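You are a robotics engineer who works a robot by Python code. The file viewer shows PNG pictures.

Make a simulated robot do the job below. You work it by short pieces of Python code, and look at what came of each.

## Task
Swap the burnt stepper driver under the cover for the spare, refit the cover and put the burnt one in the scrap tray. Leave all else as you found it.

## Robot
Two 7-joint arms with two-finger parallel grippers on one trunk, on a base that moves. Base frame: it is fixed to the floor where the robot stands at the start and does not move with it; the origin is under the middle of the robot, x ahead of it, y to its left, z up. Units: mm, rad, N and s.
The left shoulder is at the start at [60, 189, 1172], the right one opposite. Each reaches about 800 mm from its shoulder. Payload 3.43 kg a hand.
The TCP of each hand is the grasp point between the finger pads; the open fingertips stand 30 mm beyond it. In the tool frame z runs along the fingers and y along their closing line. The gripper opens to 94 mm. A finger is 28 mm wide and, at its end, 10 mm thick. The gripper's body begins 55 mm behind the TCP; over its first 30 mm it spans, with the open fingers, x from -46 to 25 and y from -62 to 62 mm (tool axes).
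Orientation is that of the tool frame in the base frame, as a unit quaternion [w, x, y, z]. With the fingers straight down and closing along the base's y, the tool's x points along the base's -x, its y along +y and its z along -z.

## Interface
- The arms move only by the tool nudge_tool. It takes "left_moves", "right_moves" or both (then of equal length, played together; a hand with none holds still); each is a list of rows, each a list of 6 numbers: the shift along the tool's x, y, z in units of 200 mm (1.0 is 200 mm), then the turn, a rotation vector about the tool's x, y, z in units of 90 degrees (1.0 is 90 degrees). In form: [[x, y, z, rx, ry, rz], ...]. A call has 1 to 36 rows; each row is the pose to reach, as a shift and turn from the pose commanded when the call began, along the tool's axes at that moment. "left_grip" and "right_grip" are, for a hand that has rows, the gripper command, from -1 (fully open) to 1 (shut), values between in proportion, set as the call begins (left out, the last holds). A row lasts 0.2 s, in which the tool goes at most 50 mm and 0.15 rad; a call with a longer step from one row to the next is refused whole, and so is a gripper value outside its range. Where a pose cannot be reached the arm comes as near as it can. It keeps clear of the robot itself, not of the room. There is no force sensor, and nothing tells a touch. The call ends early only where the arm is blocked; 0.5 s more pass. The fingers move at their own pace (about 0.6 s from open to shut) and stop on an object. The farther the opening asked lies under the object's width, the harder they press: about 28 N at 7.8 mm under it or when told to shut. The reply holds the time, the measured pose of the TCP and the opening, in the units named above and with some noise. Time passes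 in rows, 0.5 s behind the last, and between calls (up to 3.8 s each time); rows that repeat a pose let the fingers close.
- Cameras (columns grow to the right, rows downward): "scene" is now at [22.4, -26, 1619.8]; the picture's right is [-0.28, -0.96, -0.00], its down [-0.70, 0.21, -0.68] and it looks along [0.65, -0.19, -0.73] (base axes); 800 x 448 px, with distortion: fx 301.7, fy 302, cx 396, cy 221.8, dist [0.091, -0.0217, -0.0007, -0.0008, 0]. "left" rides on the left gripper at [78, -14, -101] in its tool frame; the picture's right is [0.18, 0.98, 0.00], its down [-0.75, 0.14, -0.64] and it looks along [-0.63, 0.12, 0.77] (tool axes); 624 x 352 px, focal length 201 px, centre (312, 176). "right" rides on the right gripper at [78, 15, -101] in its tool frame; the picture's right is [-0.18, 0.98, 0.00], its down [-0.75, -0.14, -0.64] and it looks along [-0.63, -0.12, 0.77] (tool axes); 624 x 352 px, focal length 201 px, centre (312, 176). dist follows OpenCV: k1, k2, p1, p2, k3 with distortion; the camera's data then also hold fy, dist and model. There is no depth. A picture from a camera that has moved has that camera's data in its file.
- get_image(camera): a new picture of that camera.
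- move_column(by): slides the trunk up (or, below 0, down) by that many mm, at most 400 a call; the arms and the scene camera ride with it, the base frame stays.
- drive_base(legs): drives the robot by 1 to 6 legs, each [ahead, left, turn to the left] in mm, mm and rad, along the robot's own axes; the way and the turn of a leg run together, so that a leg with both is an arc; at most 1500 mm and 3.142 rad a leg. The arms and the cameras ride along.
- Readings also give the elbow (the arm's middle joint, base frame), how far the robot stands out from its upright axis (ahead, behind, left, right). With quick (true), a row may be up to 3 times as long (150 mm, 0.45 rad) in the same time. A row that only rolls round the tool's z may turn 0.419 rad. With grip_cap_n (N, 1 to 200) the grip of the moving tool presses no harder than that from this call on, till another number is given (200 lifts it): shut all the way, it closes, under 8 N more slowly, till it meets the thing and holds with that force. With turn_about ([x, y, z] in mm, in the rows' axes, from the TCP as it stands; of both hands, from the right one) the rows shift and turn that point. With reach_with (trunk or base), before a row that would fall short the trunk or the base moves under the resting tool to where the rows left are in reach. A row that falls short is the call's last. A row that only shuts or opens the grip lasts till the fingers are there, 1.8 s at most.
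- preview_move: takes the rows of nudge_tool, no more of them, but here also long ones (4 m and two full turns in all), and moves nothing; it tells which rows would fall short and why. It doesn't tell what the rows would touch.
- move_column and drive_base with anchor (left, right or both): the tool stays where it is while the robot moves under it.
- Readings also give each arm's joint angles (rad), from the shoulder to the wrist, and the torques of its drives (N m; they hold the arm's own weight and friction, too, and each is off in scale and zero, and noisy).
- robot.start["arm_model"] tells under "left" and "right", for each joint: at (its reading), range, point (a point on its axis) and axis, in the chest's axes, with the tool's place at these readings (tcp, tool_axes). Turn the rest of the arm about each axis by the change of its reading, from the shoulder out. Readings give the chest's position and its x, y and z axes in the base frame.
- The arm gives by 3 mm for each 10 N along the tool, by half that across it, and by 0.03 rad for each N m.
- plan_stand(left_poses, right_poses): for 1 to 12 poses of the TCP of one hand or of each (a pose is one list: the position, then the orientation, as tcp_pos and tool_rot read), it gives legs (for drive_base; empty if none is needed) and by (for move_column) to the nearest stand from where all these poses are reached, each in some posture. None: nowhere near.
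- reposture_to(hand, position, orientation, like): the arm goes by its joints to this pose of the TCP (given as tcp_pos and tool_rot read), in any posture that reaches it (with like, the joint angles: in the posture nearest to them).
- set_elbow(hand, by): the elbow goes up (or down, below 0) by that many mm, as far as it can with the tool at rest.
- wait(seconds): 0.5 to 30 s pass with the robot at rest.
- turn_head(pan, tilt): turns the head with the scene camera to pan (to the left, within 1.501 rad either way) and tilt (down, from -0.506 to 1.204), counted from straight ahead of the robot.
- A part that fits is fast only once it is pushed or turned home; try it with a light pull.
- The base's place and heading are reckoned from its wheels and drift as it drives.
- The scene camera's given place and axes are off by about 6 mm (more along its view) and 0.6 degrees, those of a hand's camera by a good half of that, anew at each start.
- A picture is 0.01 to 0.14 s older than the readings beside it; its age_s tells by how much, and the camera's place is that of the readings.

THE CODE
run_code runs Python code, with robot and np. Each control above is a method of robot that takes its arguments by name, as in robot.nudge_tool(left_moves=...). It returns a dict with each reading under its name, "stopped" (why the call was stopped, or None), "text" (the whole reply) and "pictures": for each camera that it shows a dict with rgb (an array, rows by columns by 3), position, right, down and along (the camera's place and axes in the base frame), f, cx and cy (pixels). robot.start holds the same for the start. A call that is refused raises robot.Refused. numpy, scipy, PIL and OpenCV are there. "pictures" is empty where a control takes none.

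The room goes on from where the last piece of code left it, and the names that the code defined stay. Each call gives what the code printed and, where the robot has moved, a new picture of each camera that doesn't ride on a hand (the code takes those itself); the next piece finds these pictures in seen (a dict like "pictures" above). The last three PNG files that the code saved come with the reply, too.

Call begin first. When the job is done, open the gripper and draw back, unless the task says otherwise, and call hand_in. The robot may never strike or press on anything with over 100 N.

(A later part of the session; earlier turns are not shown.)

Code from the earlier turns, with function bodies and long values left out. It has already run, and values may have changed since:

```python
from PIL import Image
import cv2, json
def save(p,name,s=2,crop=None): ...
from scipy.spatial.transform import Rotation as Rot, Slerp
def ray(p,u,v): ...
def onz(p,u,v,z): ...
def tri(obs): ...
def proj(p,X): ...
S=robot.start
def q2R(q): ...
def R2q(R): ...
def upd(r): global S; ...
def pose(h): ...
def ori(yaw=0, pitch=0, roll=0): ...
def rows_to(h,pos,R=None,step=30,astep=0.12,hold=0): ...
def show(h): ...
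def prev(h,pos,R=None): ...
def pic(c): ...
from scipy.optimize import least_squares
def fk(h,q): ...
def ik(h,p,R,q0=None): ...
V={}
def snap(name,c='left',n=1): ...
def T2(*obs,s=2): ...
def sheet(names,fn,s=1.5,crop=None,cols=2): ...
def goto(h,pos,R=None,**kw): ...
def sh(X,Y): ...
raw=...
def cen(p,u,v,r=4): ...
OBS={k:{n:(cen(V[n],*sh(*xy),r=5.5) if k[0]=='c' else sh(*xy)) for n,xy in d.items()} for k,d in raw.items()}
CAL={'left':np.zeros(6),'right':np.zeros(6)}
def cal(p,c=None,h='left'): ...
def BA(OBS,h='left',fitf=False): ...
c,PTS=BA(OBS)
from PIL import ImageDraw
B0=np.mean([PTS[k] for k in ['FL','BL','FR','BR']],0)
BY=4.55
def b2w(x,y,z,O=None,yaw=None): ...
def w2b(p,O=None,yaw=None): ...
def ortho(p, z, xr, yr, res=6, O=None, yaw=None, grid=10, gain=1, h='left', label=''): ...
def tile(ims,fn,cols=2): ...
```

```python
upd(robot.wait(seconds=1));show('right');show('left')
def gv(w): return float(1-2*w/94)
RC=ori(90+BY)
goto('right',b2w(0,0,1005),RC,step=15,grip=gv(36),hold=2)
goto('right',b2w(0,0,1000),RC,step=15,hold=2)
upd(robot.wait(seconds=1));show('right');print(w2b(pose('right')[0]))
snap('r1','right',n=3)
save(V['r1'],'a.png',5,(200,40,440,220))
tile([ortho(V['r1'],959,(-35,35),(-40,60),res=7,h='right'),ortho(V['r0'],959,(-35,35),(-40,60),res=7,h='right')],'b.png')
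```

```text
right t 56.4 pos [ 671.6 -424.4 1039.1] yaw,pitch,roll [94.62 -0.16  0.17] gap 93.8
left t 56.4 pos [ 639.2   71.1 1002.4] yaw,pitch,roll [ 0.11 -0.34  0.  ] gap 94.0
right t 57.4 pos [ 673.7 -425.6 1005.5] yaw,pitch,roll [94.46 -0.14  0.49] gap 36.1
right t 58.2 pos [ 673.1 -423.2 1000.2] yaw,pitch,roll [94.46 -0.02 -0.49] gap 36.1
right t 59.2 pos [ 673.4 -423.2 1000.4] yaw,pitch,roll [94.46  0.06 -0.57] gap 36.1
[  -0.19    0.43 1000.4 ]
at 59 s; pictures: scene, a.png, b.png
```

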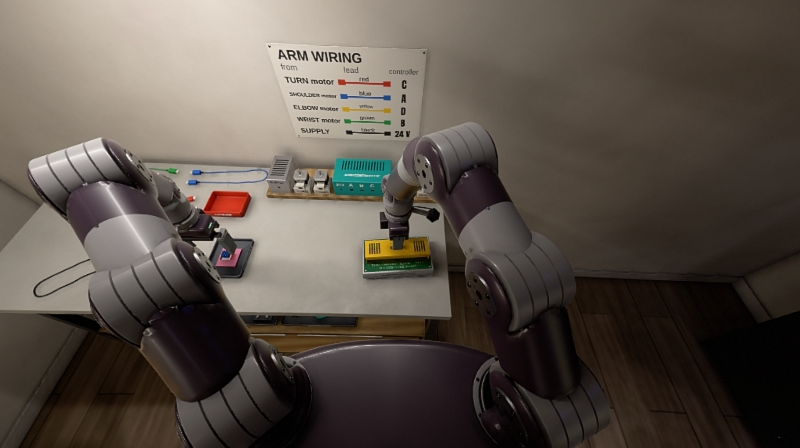

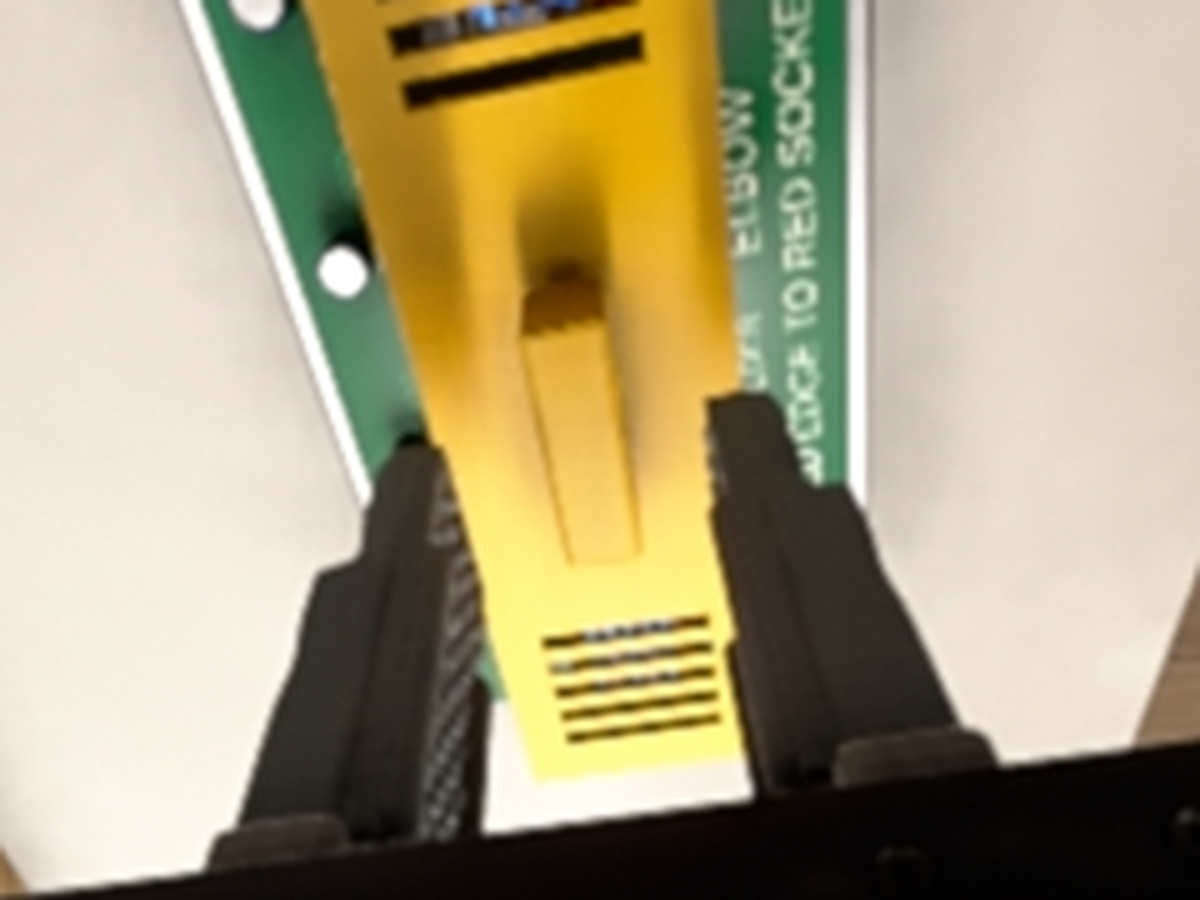

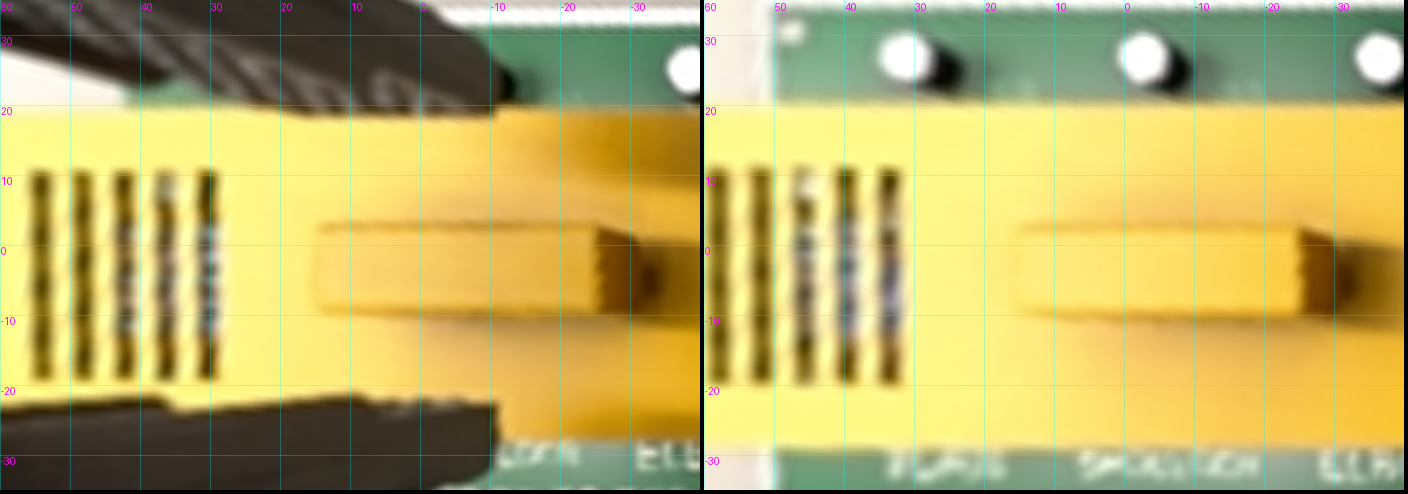

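```python
def err(h,pos,R):
    p,R0=pose(h);return np.array(pos)-p,np.degrees((R*R0.inv()).as_rotvec())
def fine(h,pos,R,tol=0.4,atol=0.25,n=4,step=12,verbose=True,**kw):
    for i in range(n):
        goto(h,pos,R,step=step,hold=2,quiet=True,**kw)
        e,a=err(h,pos,R)
        if verbose: print('  err',e,a)
        if np.abs(e).max()<tol and np.abs(a).max()<atol: break
    show(h)
fine('right',b2w(0,-1,976),RC)
snap('r2','right',n=2)
save(V['r2'],'a.png',5,(200,40,440,220))
```

```text
err [ 0.21 -0.21 -1.1 ] [-0.08 -0.08 -0.07]
  err [-0.49 -0.51 -0.2 ] [-0.16 -0.01 -0.07]
  err [-0.09  0.49  0.7 ] [-0.08 -0.08 -0.07]
  err [-0.39 -1.91 -0.4 ] [-0.08 -0.08 -0.07]
right t 62.4 pos [ 674.1 -422.7  976.4] yaw,pitch,roll [94.62  0.08  0.08] gap 36.1
at 62 s; pictures: scene, a.png
```

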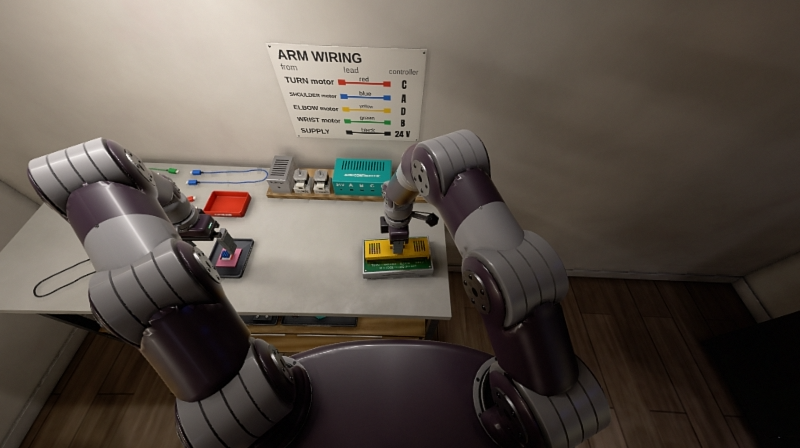

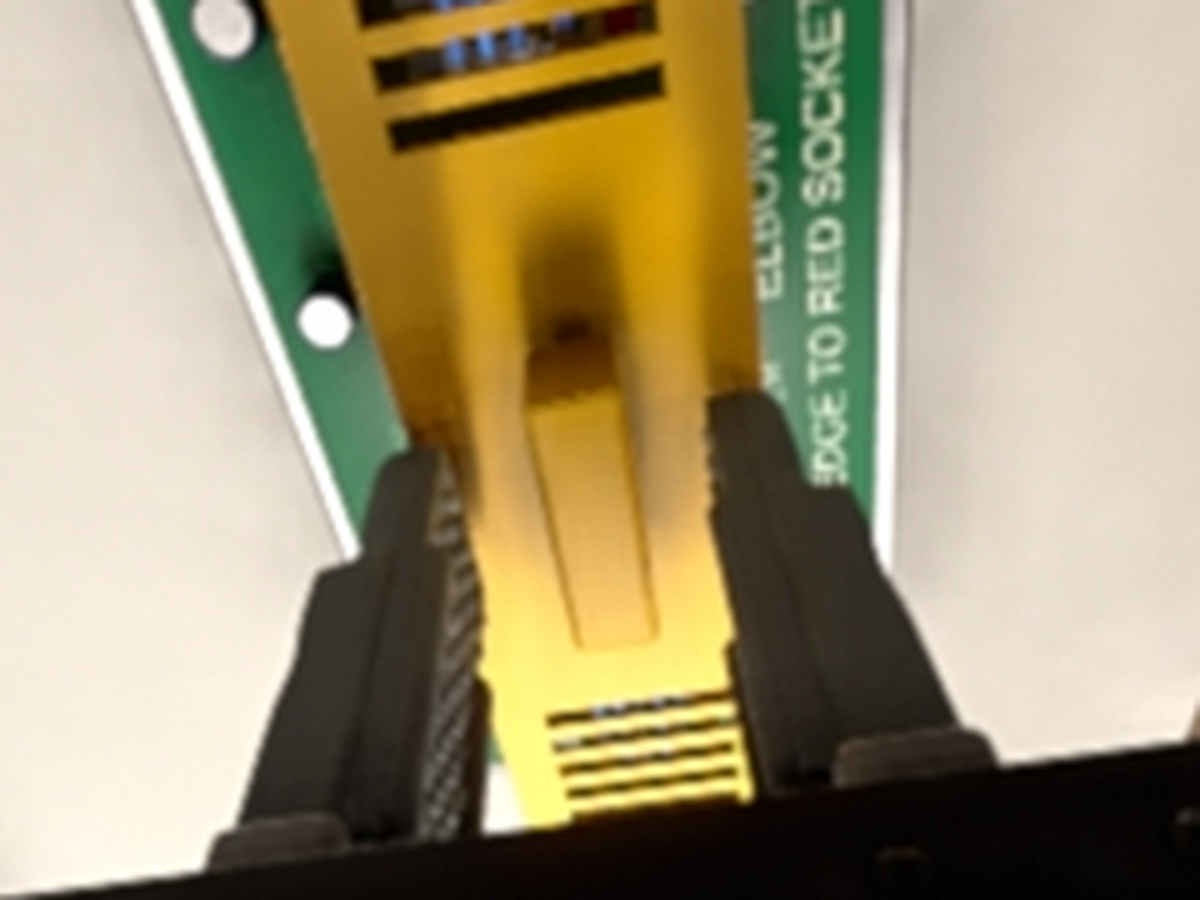

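```python
Z=[0,0,0,0,0,0]
def grip(h,g,n=4,**kw):
    r=upd(robot.nudge_tool(**{h+'_moves':[Z]*n,h+'_grip':g},**kw));show(h);return r
def rel(h,d,n=None,hold=1,rot=None,quiet=False,**kw):
    # shift in base frame (mm), relative to the commanded pose
    p,R=pose(h);d=R.inv().apply(np.array(d,float))
    rv=np.zeros(3) if rot is None else R.inv().apply(np.radians(rot))
    if n is None: n=int(max(1,np.ceil(np.linalg.norm(d)/10)))
    rows=[list(map(float,np.r_[d*k/n/200,rv*k/n/(np.pi/2)])) for k in range(1,n+1)]
    r=upd(robot.nudge_tool(**{h+'_moves':rows+[rows[-1]]*hold},**kw))
    if not quiet: show(h);print('    tq',S[h+'_joint torques'])
    return r
print(S['right_joint torques'])
grip('right',1,n=6)
print(S['right_joint torques'])
COVER=pose('right');snap('r3','right',n=2);snap('sc_before','scene',n=3)
rel('right',[0,0,6],n=4)
snap('r4','right',n=2)
sheet(['r3','r4'],'a.png',3.5,(200,0,440,220))
```

```text
[-0.16, -13.51, -8.08, -3.15, -0.02, 0.0, -0.04]
right t 64.0 pos [ 672.6 -423.1  976.6] yaw,pitch,roll [94.46 -0.56  0.26] gap 13.0
[0.02, -14.14, -9.17, -4.2, -0.13, -0.55, -0.02]
right t 65.7 pos [ 672.6 -424.6  982.2] yaw,pitch,roll [94.46 -0.56  0.1 ] gap 13.0
    tq [-0.13, -13.3, -8.37, -3.38, -0.02, 0.04, -0.01]
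at 66 s; pictures: scene, a.png
```

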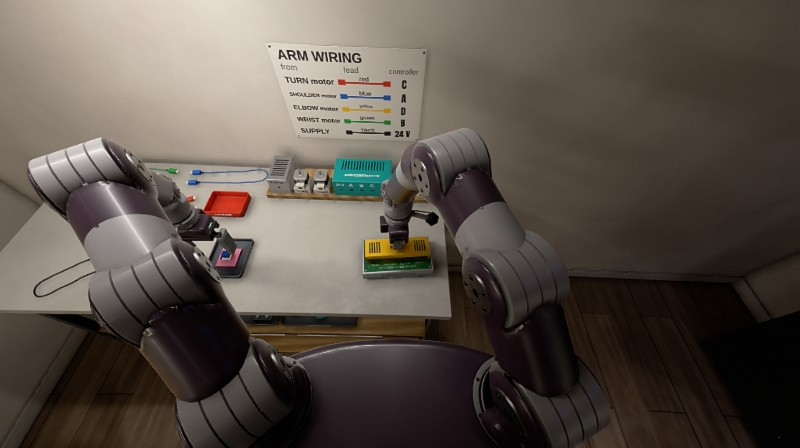

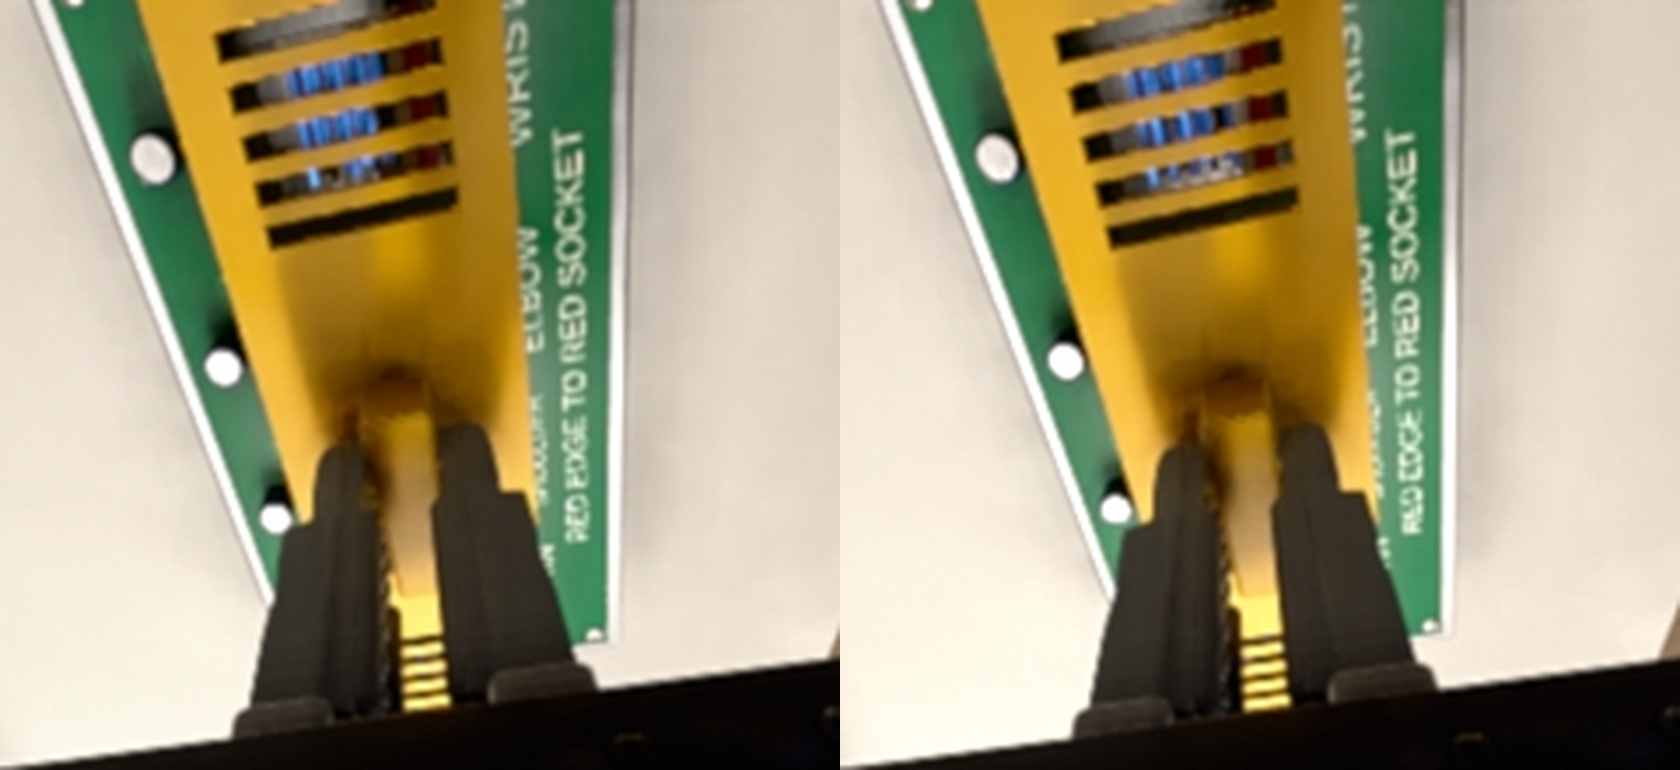

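```python
rel('right',[0,0,14],n=4)
snap('r5','right',n=2)
rel('right',[0,0,60],n=6)
snap('r6','right',n=2)
goto('right',[650,-760,1080],RC,step=30)
goto('left',[640,-100,1040],ori(0),step=45)
goto('left',b2w(0,0,1010),ori(BY),step=40,hold=3);snap('e0',n=3)
save(V['e0'],'a.png',4,(120,10,500,220))
sheet(['r5','r6'],'b.png',3.5,(200,0,440,220))
```

```text
right t 66.9 pos [ 673.2 -424.1  995.4] yaw,pitch,roll [94.46 -0.56  0.1 ] gap 13.0
    tq [-0.74, -13.91, -8.75, -3.63, -0.02, 0.07, 0.0]
right t 68.5 pos [ 673.6 -424.8 1057.8] yaw,pitch,roll [94.46 -0.56  0.1 ] gap 13.0
    tq [-0.46, -12.41, -8.72, -4.15, -0.04, 0.08, -0.01]
right t 71.9 pos [ 651.  -762.1 1076.5] yaw,pitch,roll [94.62  0.25  0.07] gap 13.0
left t 73.2 pos [ 640.9 -101.5 1037. ] yaw,pitch,roll [0.11 0.23 0.34] gap 94.0
left t 75.7 pos [ 676.  -424.7 1012.6] yaw,pitch,roll [ 4.36 -0.02 -0.46] gap 94.0
at 76 s; pictures: scene, a.png, b.png
```

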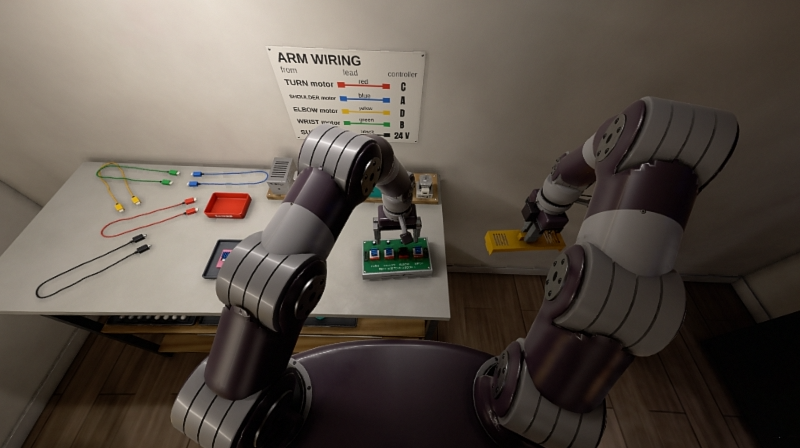

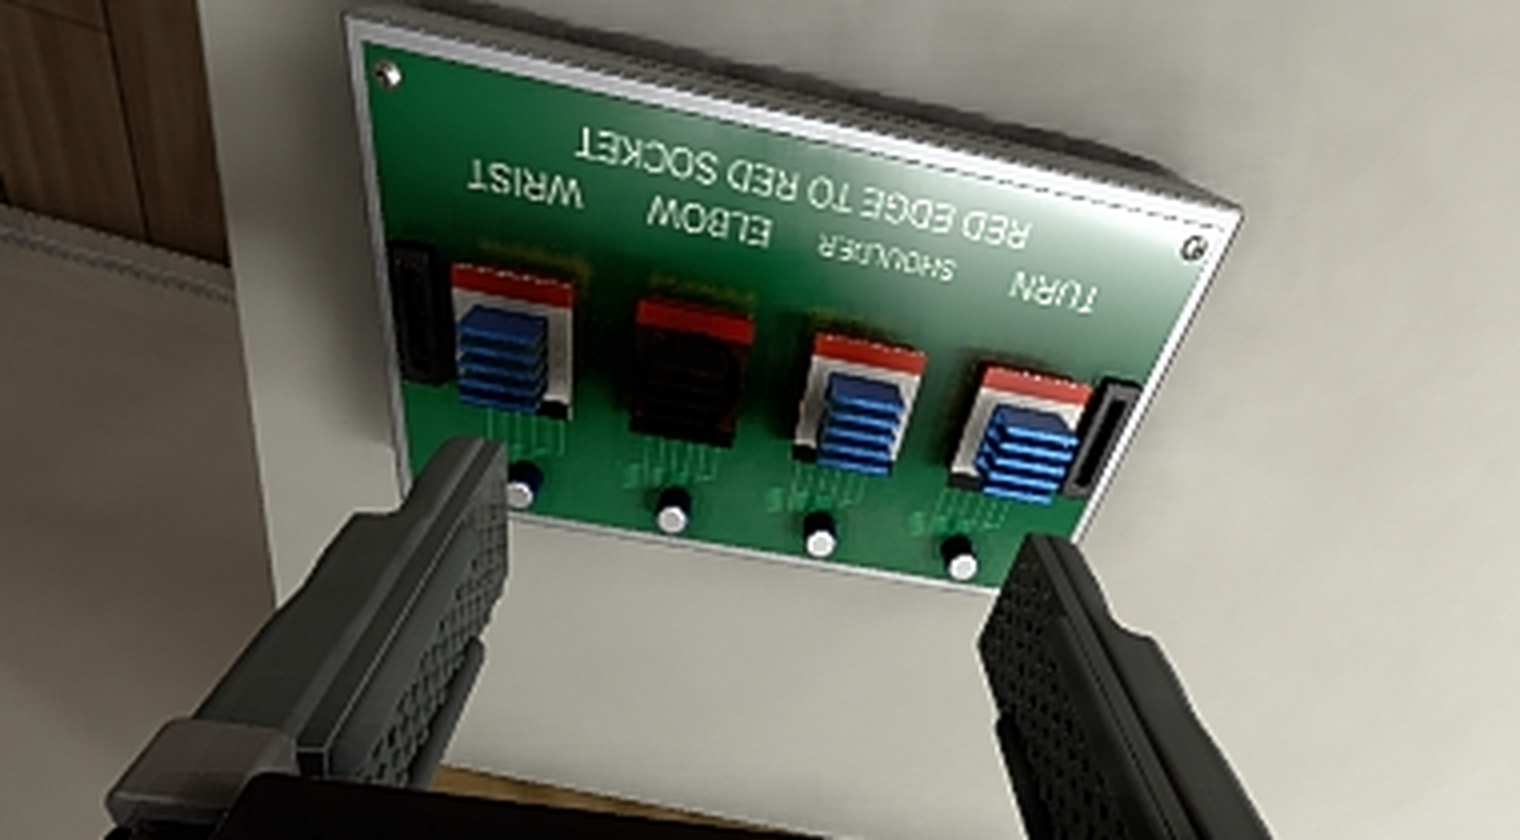

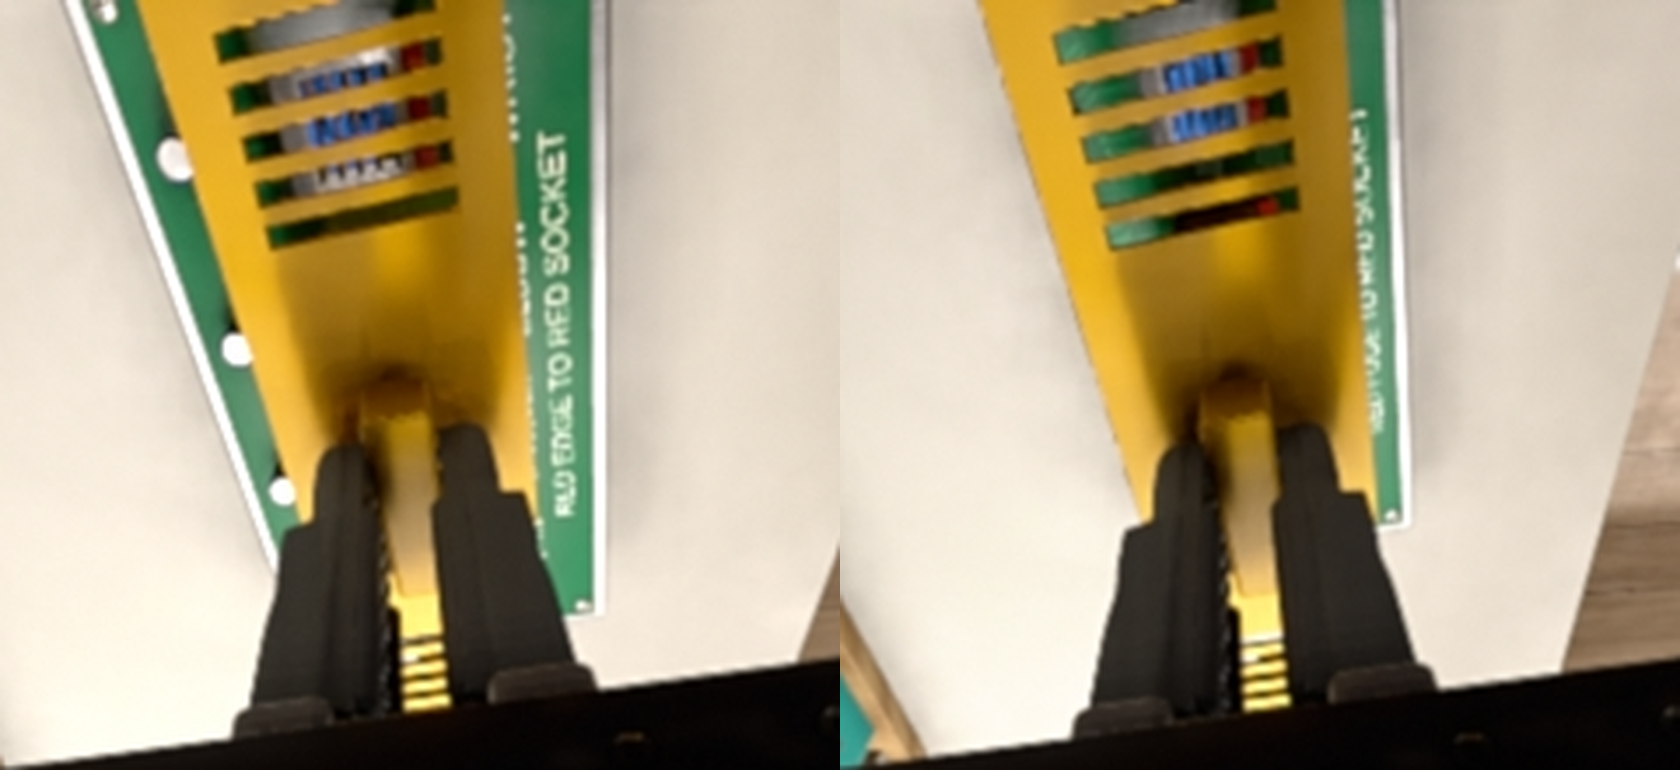

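```python
goto('left',b2w(0,-22,985),ori(BY),step=20,hold=3);snap('e1',n=3)
goto('left',b2w(0,-22,985),ori(BY-45),step=20,hold=3);snap('e2',n=3)
goto('left',b2w(0,-22,985),ori(BY-90),step=20,hold=3);snap('e3',n=3)
goto('left',b2w(-20,-22,990),ori(BY),step=20,astep=0.14)
goto('left',b2w(-45,-22,965),ori(BY,30),step=20,hold=3);snap('e4',n=3)
for n in ['e1','e2','e3','e4']:
    V[n+'g']=dict(V[n]);V[n+'g']['rgb']=255*(V[n]['rgb']/255)**0.65
sheet(['e1g','e2g','e3g','e4g'],'a.png',3,(180,20,450,220))
```

```text
left t 76.8 pos [ 674.7 -443.3  981.9] yaw,pitch,roll [4.81 0.12 0.11] gap 94.0
left t 79.5 pos [ 675.1 -446.9  987.8] yaw,pitch,roll [-40.35  -0.11  -0.04] gap 94.0
left t 81.6 pos [ 674.  -444.2  986.1] yaw,pitch,roll [-85.63   0.08  -0.08] gap 94.0
left t 84.4 pos [ 655.9 -448.   989.4] yaw,pitch,roll [ 4.47 -0.   -0.11] gap 94.0
left t 86.1 pos [ 631.6 -449.8  965.8] yaw,pitch,roll [ 4.39 30.27 -0.  ] gap 94.0
at 86 s; pictures: scene, a.png
```

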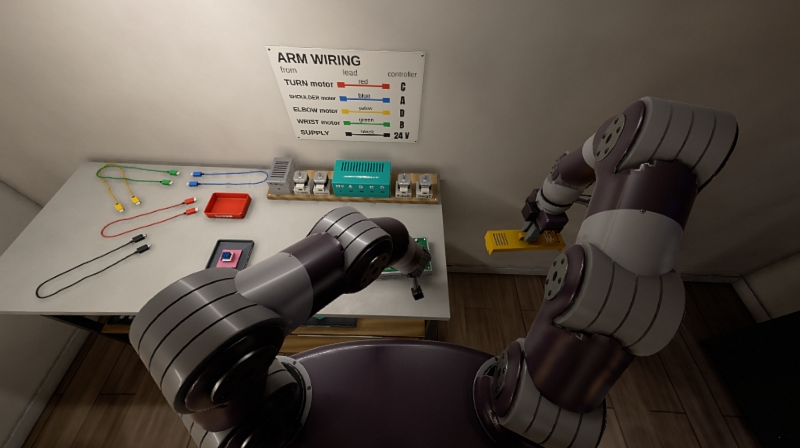

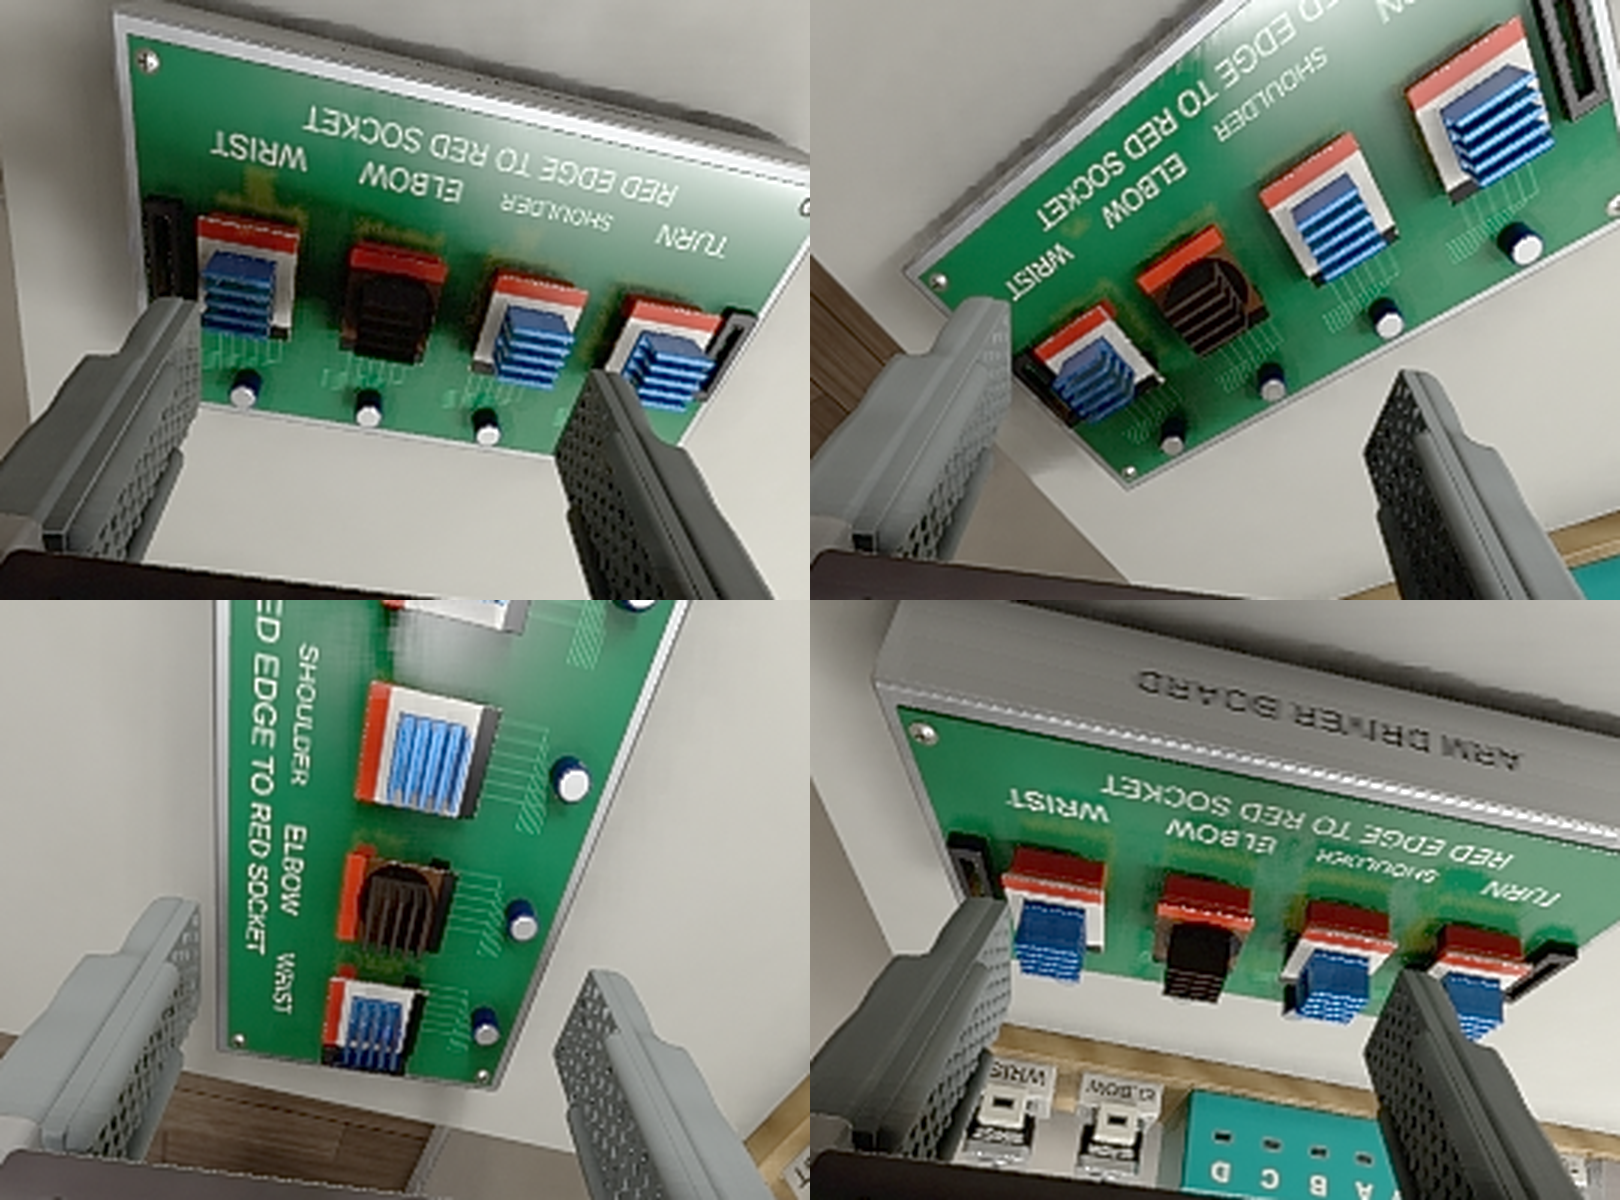

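```python
goto('left',b2w(-30,-22,1000),ori(BY),step=20)
tile([ortho(V[n],z,(-25,25),(-45,45),res=6,gain=1.5,grid=5,label=f'{n} {z}') for z in (910,928) for n in ['e1','e2','e3']],'a.png',3)
tile([ortho(V[n],z,(-25,25),(-45,45),res=6,gain=1.5,grid=5,label=f'{n} {z}') for z in (910,928) for n in ['e0','e4']],'b.png',2)
```

```text
left t 87.6 pos [ 644.8 -448.5  998.6] yaw,pitch,roll [ 4.82 -0.21  0.35] gap 94.0
at 88 s; pictures: scene, a.png, b.png
```

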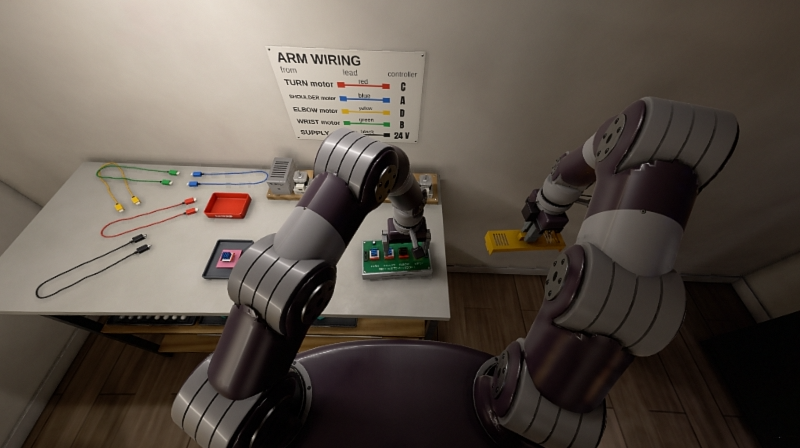

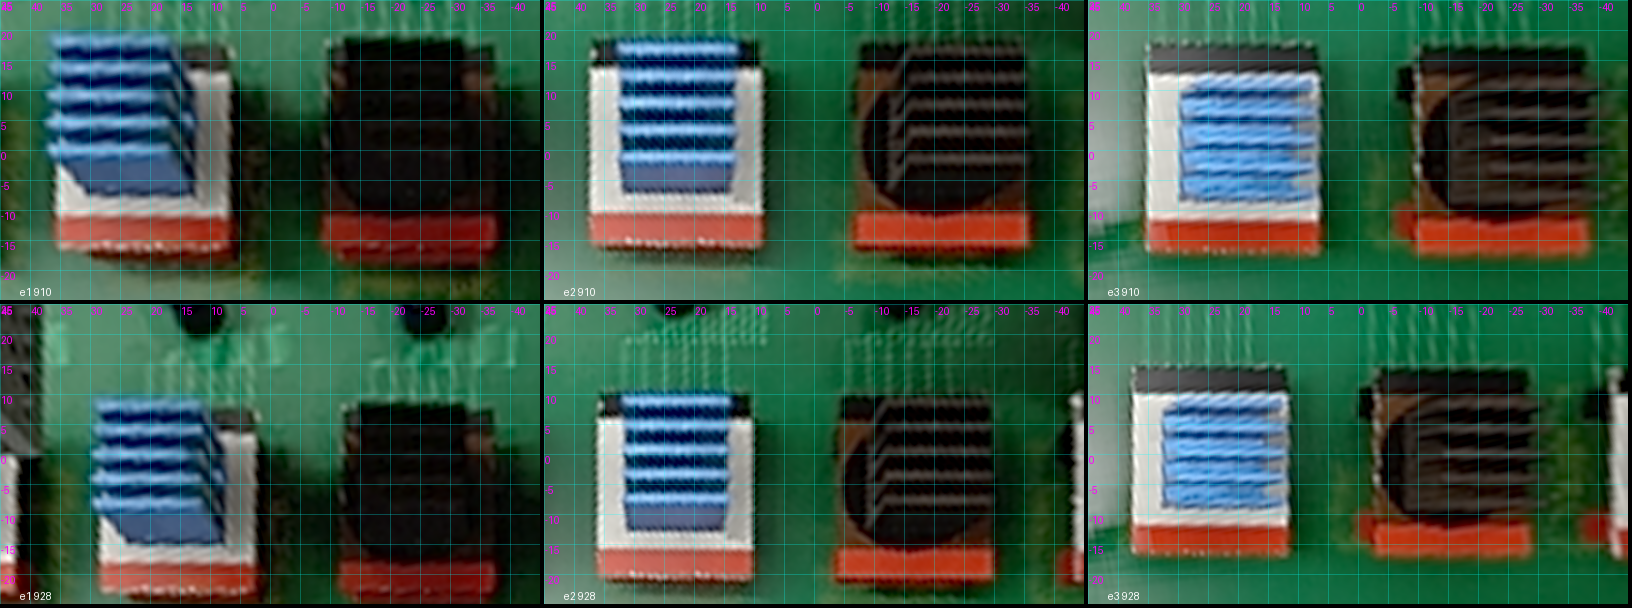

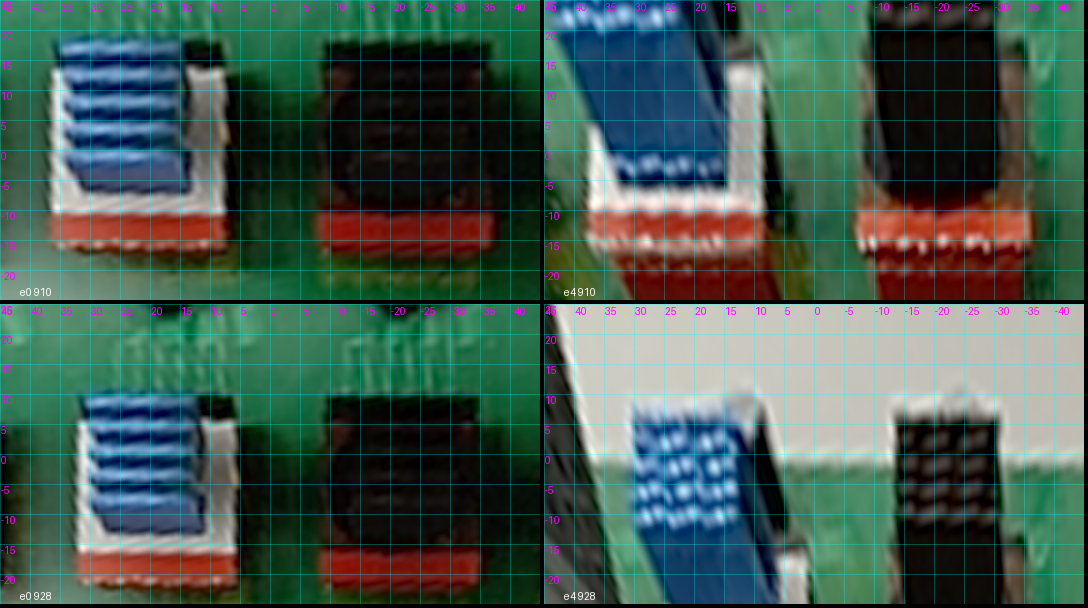

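```python
RD=ori(BY)
goto('left',b2w(0,-22,990),RD,step=15,grip=gv(30),hold=3)
def st(h='left'):
    p,R=pose(h);a=np.degrees((R*RD.inv()).as_rotvec());return np.r_[w2b(p),a]
print(st())
for i in range(4):
    upd(robot.wait(seconds=0.7));print('wait',st())
for i in range(3):
    rel('left',[0,0,0],quiet=True);print('zero',st())
for d in ([1,0,0],[1,0,0],[-1,0,0],[-1,0,0],[0,1,0],[0,1,0],[0,-1,0],[0,-1,0],[0,0,-1],[0,0,-1],[0,0,-3],[0,0,-3],[0,0,-5],[0,0,5],[0,0,8]):
    a=st();rel('left',d,quiet=True,hold=2);b=st();upd(robot.wait(seconds=0.7));print(d,b-a,'then',st()-b)
```

```text
left t 88.8 pos [ 675.7 -444.6  990.1] yaw,pitch,roll [ 4.81  0.11 -0.  ] gap 29.9
[  0.4  -21.09 990.1    0.    -0.11   0.26]
wait [  0.4  -21.09 990.1    0.    -0.11   0.26]
wait [  0.5  -21.09 990.1    0.    -0.11   0.26]
wait [  0.5  -21.09 990.     0.    -0.11   0.26]
wait [  0.4  -21.09 990.     0.    -0.11   0.26]
zero [  0.5  -21.09 990.     0.    -0.11   0.26]
zero [  0.5  -21.09 990.1    0.    -0.11   0.26]
zero [  0.5  -21.09 990.1    0.    -0.11   0.26]
[1, 0, 0] [0.43 0.37 1.3  0.   0.   0.  ] then [-0.11 -0.09  0.    0.    0.    0.  ]
[1, 0, 0] [ 2.35 -0.69 -1.1   0.    0.    0.  ] then [0. 0. 0. 0. 0. 0.]
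[-1, 0, 0] [-2.27 -0.82  0.3   0.    0.    0.  ] then [ 0.1  -0.01  0.    0.    0.    0.  ]
[-1, 0, 0] [-1.03  0.98 -0.9   0.   -0.   -0.11] then [ 0.11  0.09  0.   -0.    0.    0.11]
[0, 1, 0] [-0.03  0.91  0.6   0.    0.    0.  ] then [-0.02 -0.2   0.1   0.    0.    0.  ]
[0, 1, 0] [ 1.18  0.91 -0.9   0.    0.    0.  ] then [-0.11 -0.09  0.    0.    0.    0.  ]
[0, -1, 0] [-0.73 -0.34  1.2   0.    0.    0.  ] then [0.01 0.1  0.   0.   0.   0.  ]
[0, -1, 0] [0. 0. 0. 0. 0. 0.] then [0. 0. 0. 0. 0. 0.]
[0, 0, -1] [ 0.07 -1.61 -2.3   0.    0.    0.  ] then [0.01 0.1  0.1  0.   0.   0.  ]
[0, 0, -1] [ 0.47  0.87 -1.    0.    0.    0.  ] then [0. 0. 0. 0. 0. 0.]
[0, 0, -3] [-0.44 -1.77 -2.6   0.    0.    0.  ] then [-0.09  0.11  0.    0.    0.    0.  ]
[0, 0, -3] [-0.2   1.22 -3.8   0.    0.    0.  ] then [-0.1   0.01  0.    0.    0.    0.  ]
[0, 0, -5] [-0.09  0.11 -5.3   0.    0.    0.  ] then [0.11 0.09 0.2  0.   0.   0.  ]
[0, 0, 5] [-1.28  0.3   6.8   0.    0.    0.  ] then [ 0.2  -0.02 -0.1   0.    0.    0.  ]
[0, 0, 8] [ 0.65 -0.65  8.2   0.    0.    0.  ] then [ 0.   0.  -0.2  0.   0.   0. ]
at 114 s; pictures: scene
```

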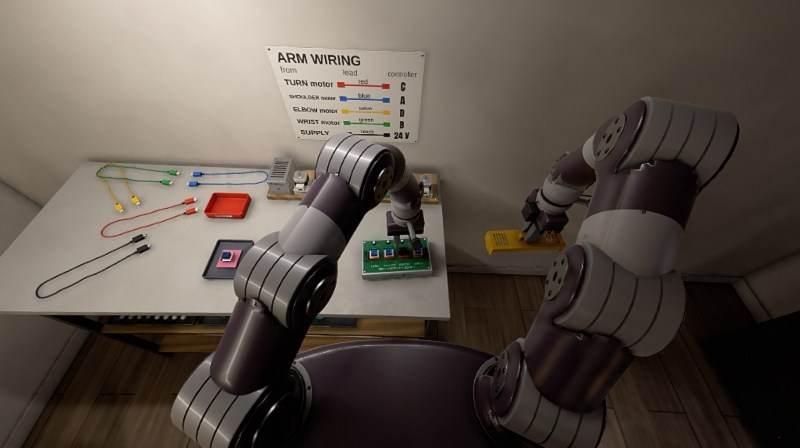

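```python
for d,n in (([0.3,0,0],1),([0.3,0,0],1),([0.3,0,0],1),([0.3,0,0],1),([0.3,0,0],1),([0,0.6,0],1),([0,0.6,0],1),([0,-0.6,0],1),([0,-0.6,0],1),([0,0,-4],10),([0,0,-4],10),([0,0,4],20),([0,0,4],20),([0,0,-0.8],1),([0,0,-0.8],1),([0,0,-0.8],1)):
    a=st();rel('left',d,n=n,quiet=True,hold=2);b=st();print(d,n,b-a,b[:3])
```

```text
[0.3, 0, 0] 1 [0.35 0.67 0.   0.   0.   0.  ] [  0.04 -20.56 990.7 ]
[0.3, 0, 0] 1 [ 0.94 -0.78 -0.4   0.    0.    0.  ] [  0.98 -21.33 990.3 ]
[0.3, 0, 0] 1 [-0.1   0.01  0.    0.    0.    0.  ] [  0.89 -21.32 990.3 ]
[0.3, 0, 0] 1 [ 0.4  -0.03 -0.1   0.    0.    0.  ] [  1.28 -21.36 990.2 ]
[0.3, 0, 0] 1 [ 1.22 -1.1   0.5   0.    0.    0.  ] [  2.5  -22.46 990.7 ]
[0, 0.6, 0] 1 [ 0.1  -0.01 -0.1   0.    0.    0.  ] [  2.6  -22.46 990.6 ]
[0, 0.6, 0] 1 [-2.18  1.58  1.2   0.    0.    0.  ] [  0.42 -20.89 991.8 ]
[0, -0.6, 0] 1 [-0.37  0.43 -1.    0.    0.    0.  ] [  0.05 -20.46 990.8 ]
[0, -0.6, 0] 1 [ 1.06 -0.59 -0.8   0.    0.    0.  ] [  1.11 -21.04 990.  ]
[0, 0, -4] 10 [ 1.41  0.09 -3.5   0.    0.    0.  ] [  2.52 -20.95 986.5 ]
[0, 0, -4] 10 [-2.93 -0.27 -4.3   0.    0.    0.  ] [ -0.41 -21.22 982.2 ]
[0, 0, 4] 20 [3.46 0.63 3.7  0.   0.   0.  ] [  3.05 -20.59 985.9 ]
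[0, 0, 4] 20 [-0.43 -1.67  2.7   0.    0.    0.  ] [  2.62 -22.26 988.6 ]
[0, 0, -0.8] 1 [-0.68 -0.95  0.2   0.    0.    0.  ] [  1.94 -23.21 988.8 ]
[0, 0, -0.8] 1 [-0.9   0.07 -1.3   0.    0.    0.  ] [  1.04 -23.14 987.5 ]
[0, 0, -0.8] 1 [ 0.1  -0.01  0.1   0.    0.    0.  ] [  1.14 -23.15 987.6 ]
at 137 s; pictures: scene
```

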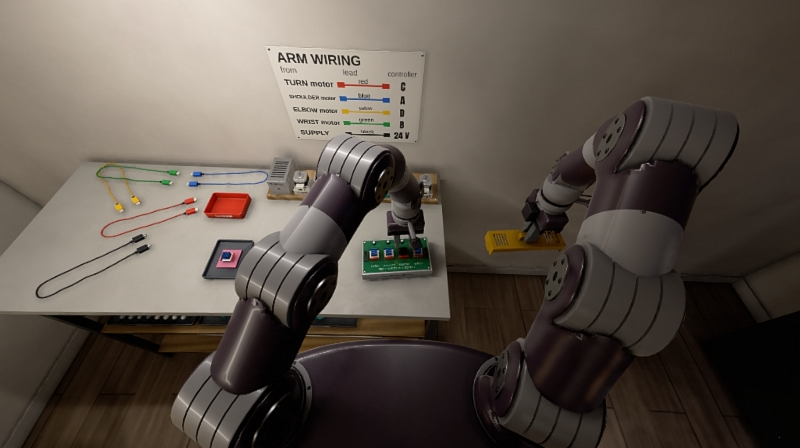

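```python
for by in (-2,-2,-5,-10,1,3,15):
    a=st();t=S['time'];r=upd(robot.move_column(by=by));b=st();upd(robot.wait(seconds=0.7));print(by,b-a,'then',st()-b,S['time']-t,S['chest position'])
```

```text
-2 [ 0.05  0.6  -1.1   0.    0.    0.  ] then [-0.09  0.11  0.    0.    0.    0.  ] 1.3000000000000114 [215.4, -419.2, 1270.3]
-2 [ 0.21  0.08 -3.6   0.    0.    0.  ] then [-0.1   0.01  0.    0.    0.    0.  ] 1.3000000000000114 [214.8, -421.6, 1268.9]
-5 [ 0.74  0.44 -5.2   0.    0.    0.  ] then [ 0.19 -0.12 -0.2   0.    0.    0.  ] 1.5999999999999943 [215.4, -420.9, 1263.8]
-10 [-0.1   0.01 -8.6   0.    0.    0.  ] then [-0.19  0.12  0.2   0.    0.    0.  ] 1.4000000000000057 [216.1, -420.3, 1254.5]
1 [-0.42 -0.27  0.8   0.    0.    0.  ] then [ 0.1  -0.01 -0.1   0.    0.    0.  ] 1.3999999999999773 [216.0, -420.3, 1254.5]
3 [0.14 0.49 2.7  0.   0.   0.  ] then [ 0.1  -0.01 -0.2   0.    0.    0.  ] 1.5 [216.0, -420.3, 1254.5]
15 [ 1.    0.02 14.2   0.    0.    0.  ] then [-0.19  0.12  0.    0.    0.    0.  ] 1.6000000000000227 [214.6, -420.7, 1270.3]
at 147 s; pictures: scene
```

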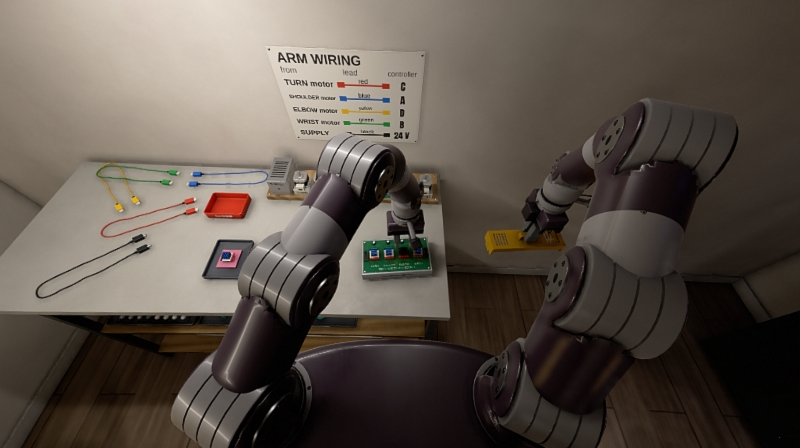

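```python
def gray(im): return np.asarray(im,np.float32).mean(2)
def orth_arr(p,z,xr,yr,res=3,**kw): return np.asarray(ortho(p,z,xr,yr,res=res,grid=0,**kw),np.float32)
def ecc(a,b,mode=cv2.MOTION_TRANSLATION,mask=None):
    W=np.eye(2,3,dtype=np.float32)
    hp=lambda g: cv2.GaussianBlur(g,(0,0),1.5)-cv2.GaussianBlur(g,(0,0),10)
    cc,W=cv2.findTransformECC(hp(gray(a)),hp(gray(b)),W,mode,(3,200,1e-6),mask,5)
    return cc,W
ref=snap('t0',n=2)
def withpose(p,ref):
    q=dict(ref);q['rgb']=p['rgb'];return q
A=orth_arr(ref,897,(-52,-22),(-85,70));a0=st();cum=np.zeros(3)
for d in ([.5,0,0],[.5,0,0],[.5,0,0],[.5,0,0],[-1,0,0],[-1,0,0],[0,.5,0],[0,.5,0],[0,.5,0],[0,.5,0],[0,-1,0],[0,-1,0]):
    rel('left',d,quiet=True,hold=2);cum+=d;p=snap('t1',n=2)
    cc,W=ecc(A,orth_arr(withpose(p,ref),897,(-52,-22),(-85,70)))
    print('cmd',cum[:2],'read',(st()-a0)[:3],'seen',np.array([W[1,2],W[0,2]])/3,round(cc,3))
```

```text
cmd [0.5 0. ] read [0.  0.  0.1] seen [-0.03  0.02] 0.999
cmd [1. 0.] read [0.03 0.4  0.9 ] seen [0.77 0.64] 0.979
cmd [1.5 0. ] read [-0.08  0.31  1.  ] seen [0.66 0.56] 0.979
cmd [2. 0.] read [ 2.77 -0.52 -0.1 ] seen [1.73 0.45] 0.971
cmd [1. 0.] read [0.36 0.77 1.  ] seen [1.88 1.56] 0.953
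cmd [0. 0.] read [-1.68  0.33  1.7 ] seen [-0.13  1.56] 0.973
cmd [0.  0.5] read [-1.67  0.43  1.6 ] seen [-0.07  1.6 ] 0.968
cmd [0. 1.] read [-0.7   2.56  0.6 ] seen [ 0.08 -1.02] 0.384
cmd [0.  1.5] read [-0.7   2.56  0.5 ] seen [ 0.05 -1.04] 0.386
cmd [0. 2.] read [-0.86  3.08  1.2 ] seen [-0.88 -0.98] 0.373
cmd [0. 1.] read [-2.71  1.22  0.9 ] seen [-1.85  1.61] 0.962
cmd [0. 0.] read [-1.6   0.03  1.2 ] seen [-0.79  0.59] 0.968
at 155 s; pictures: scene
```

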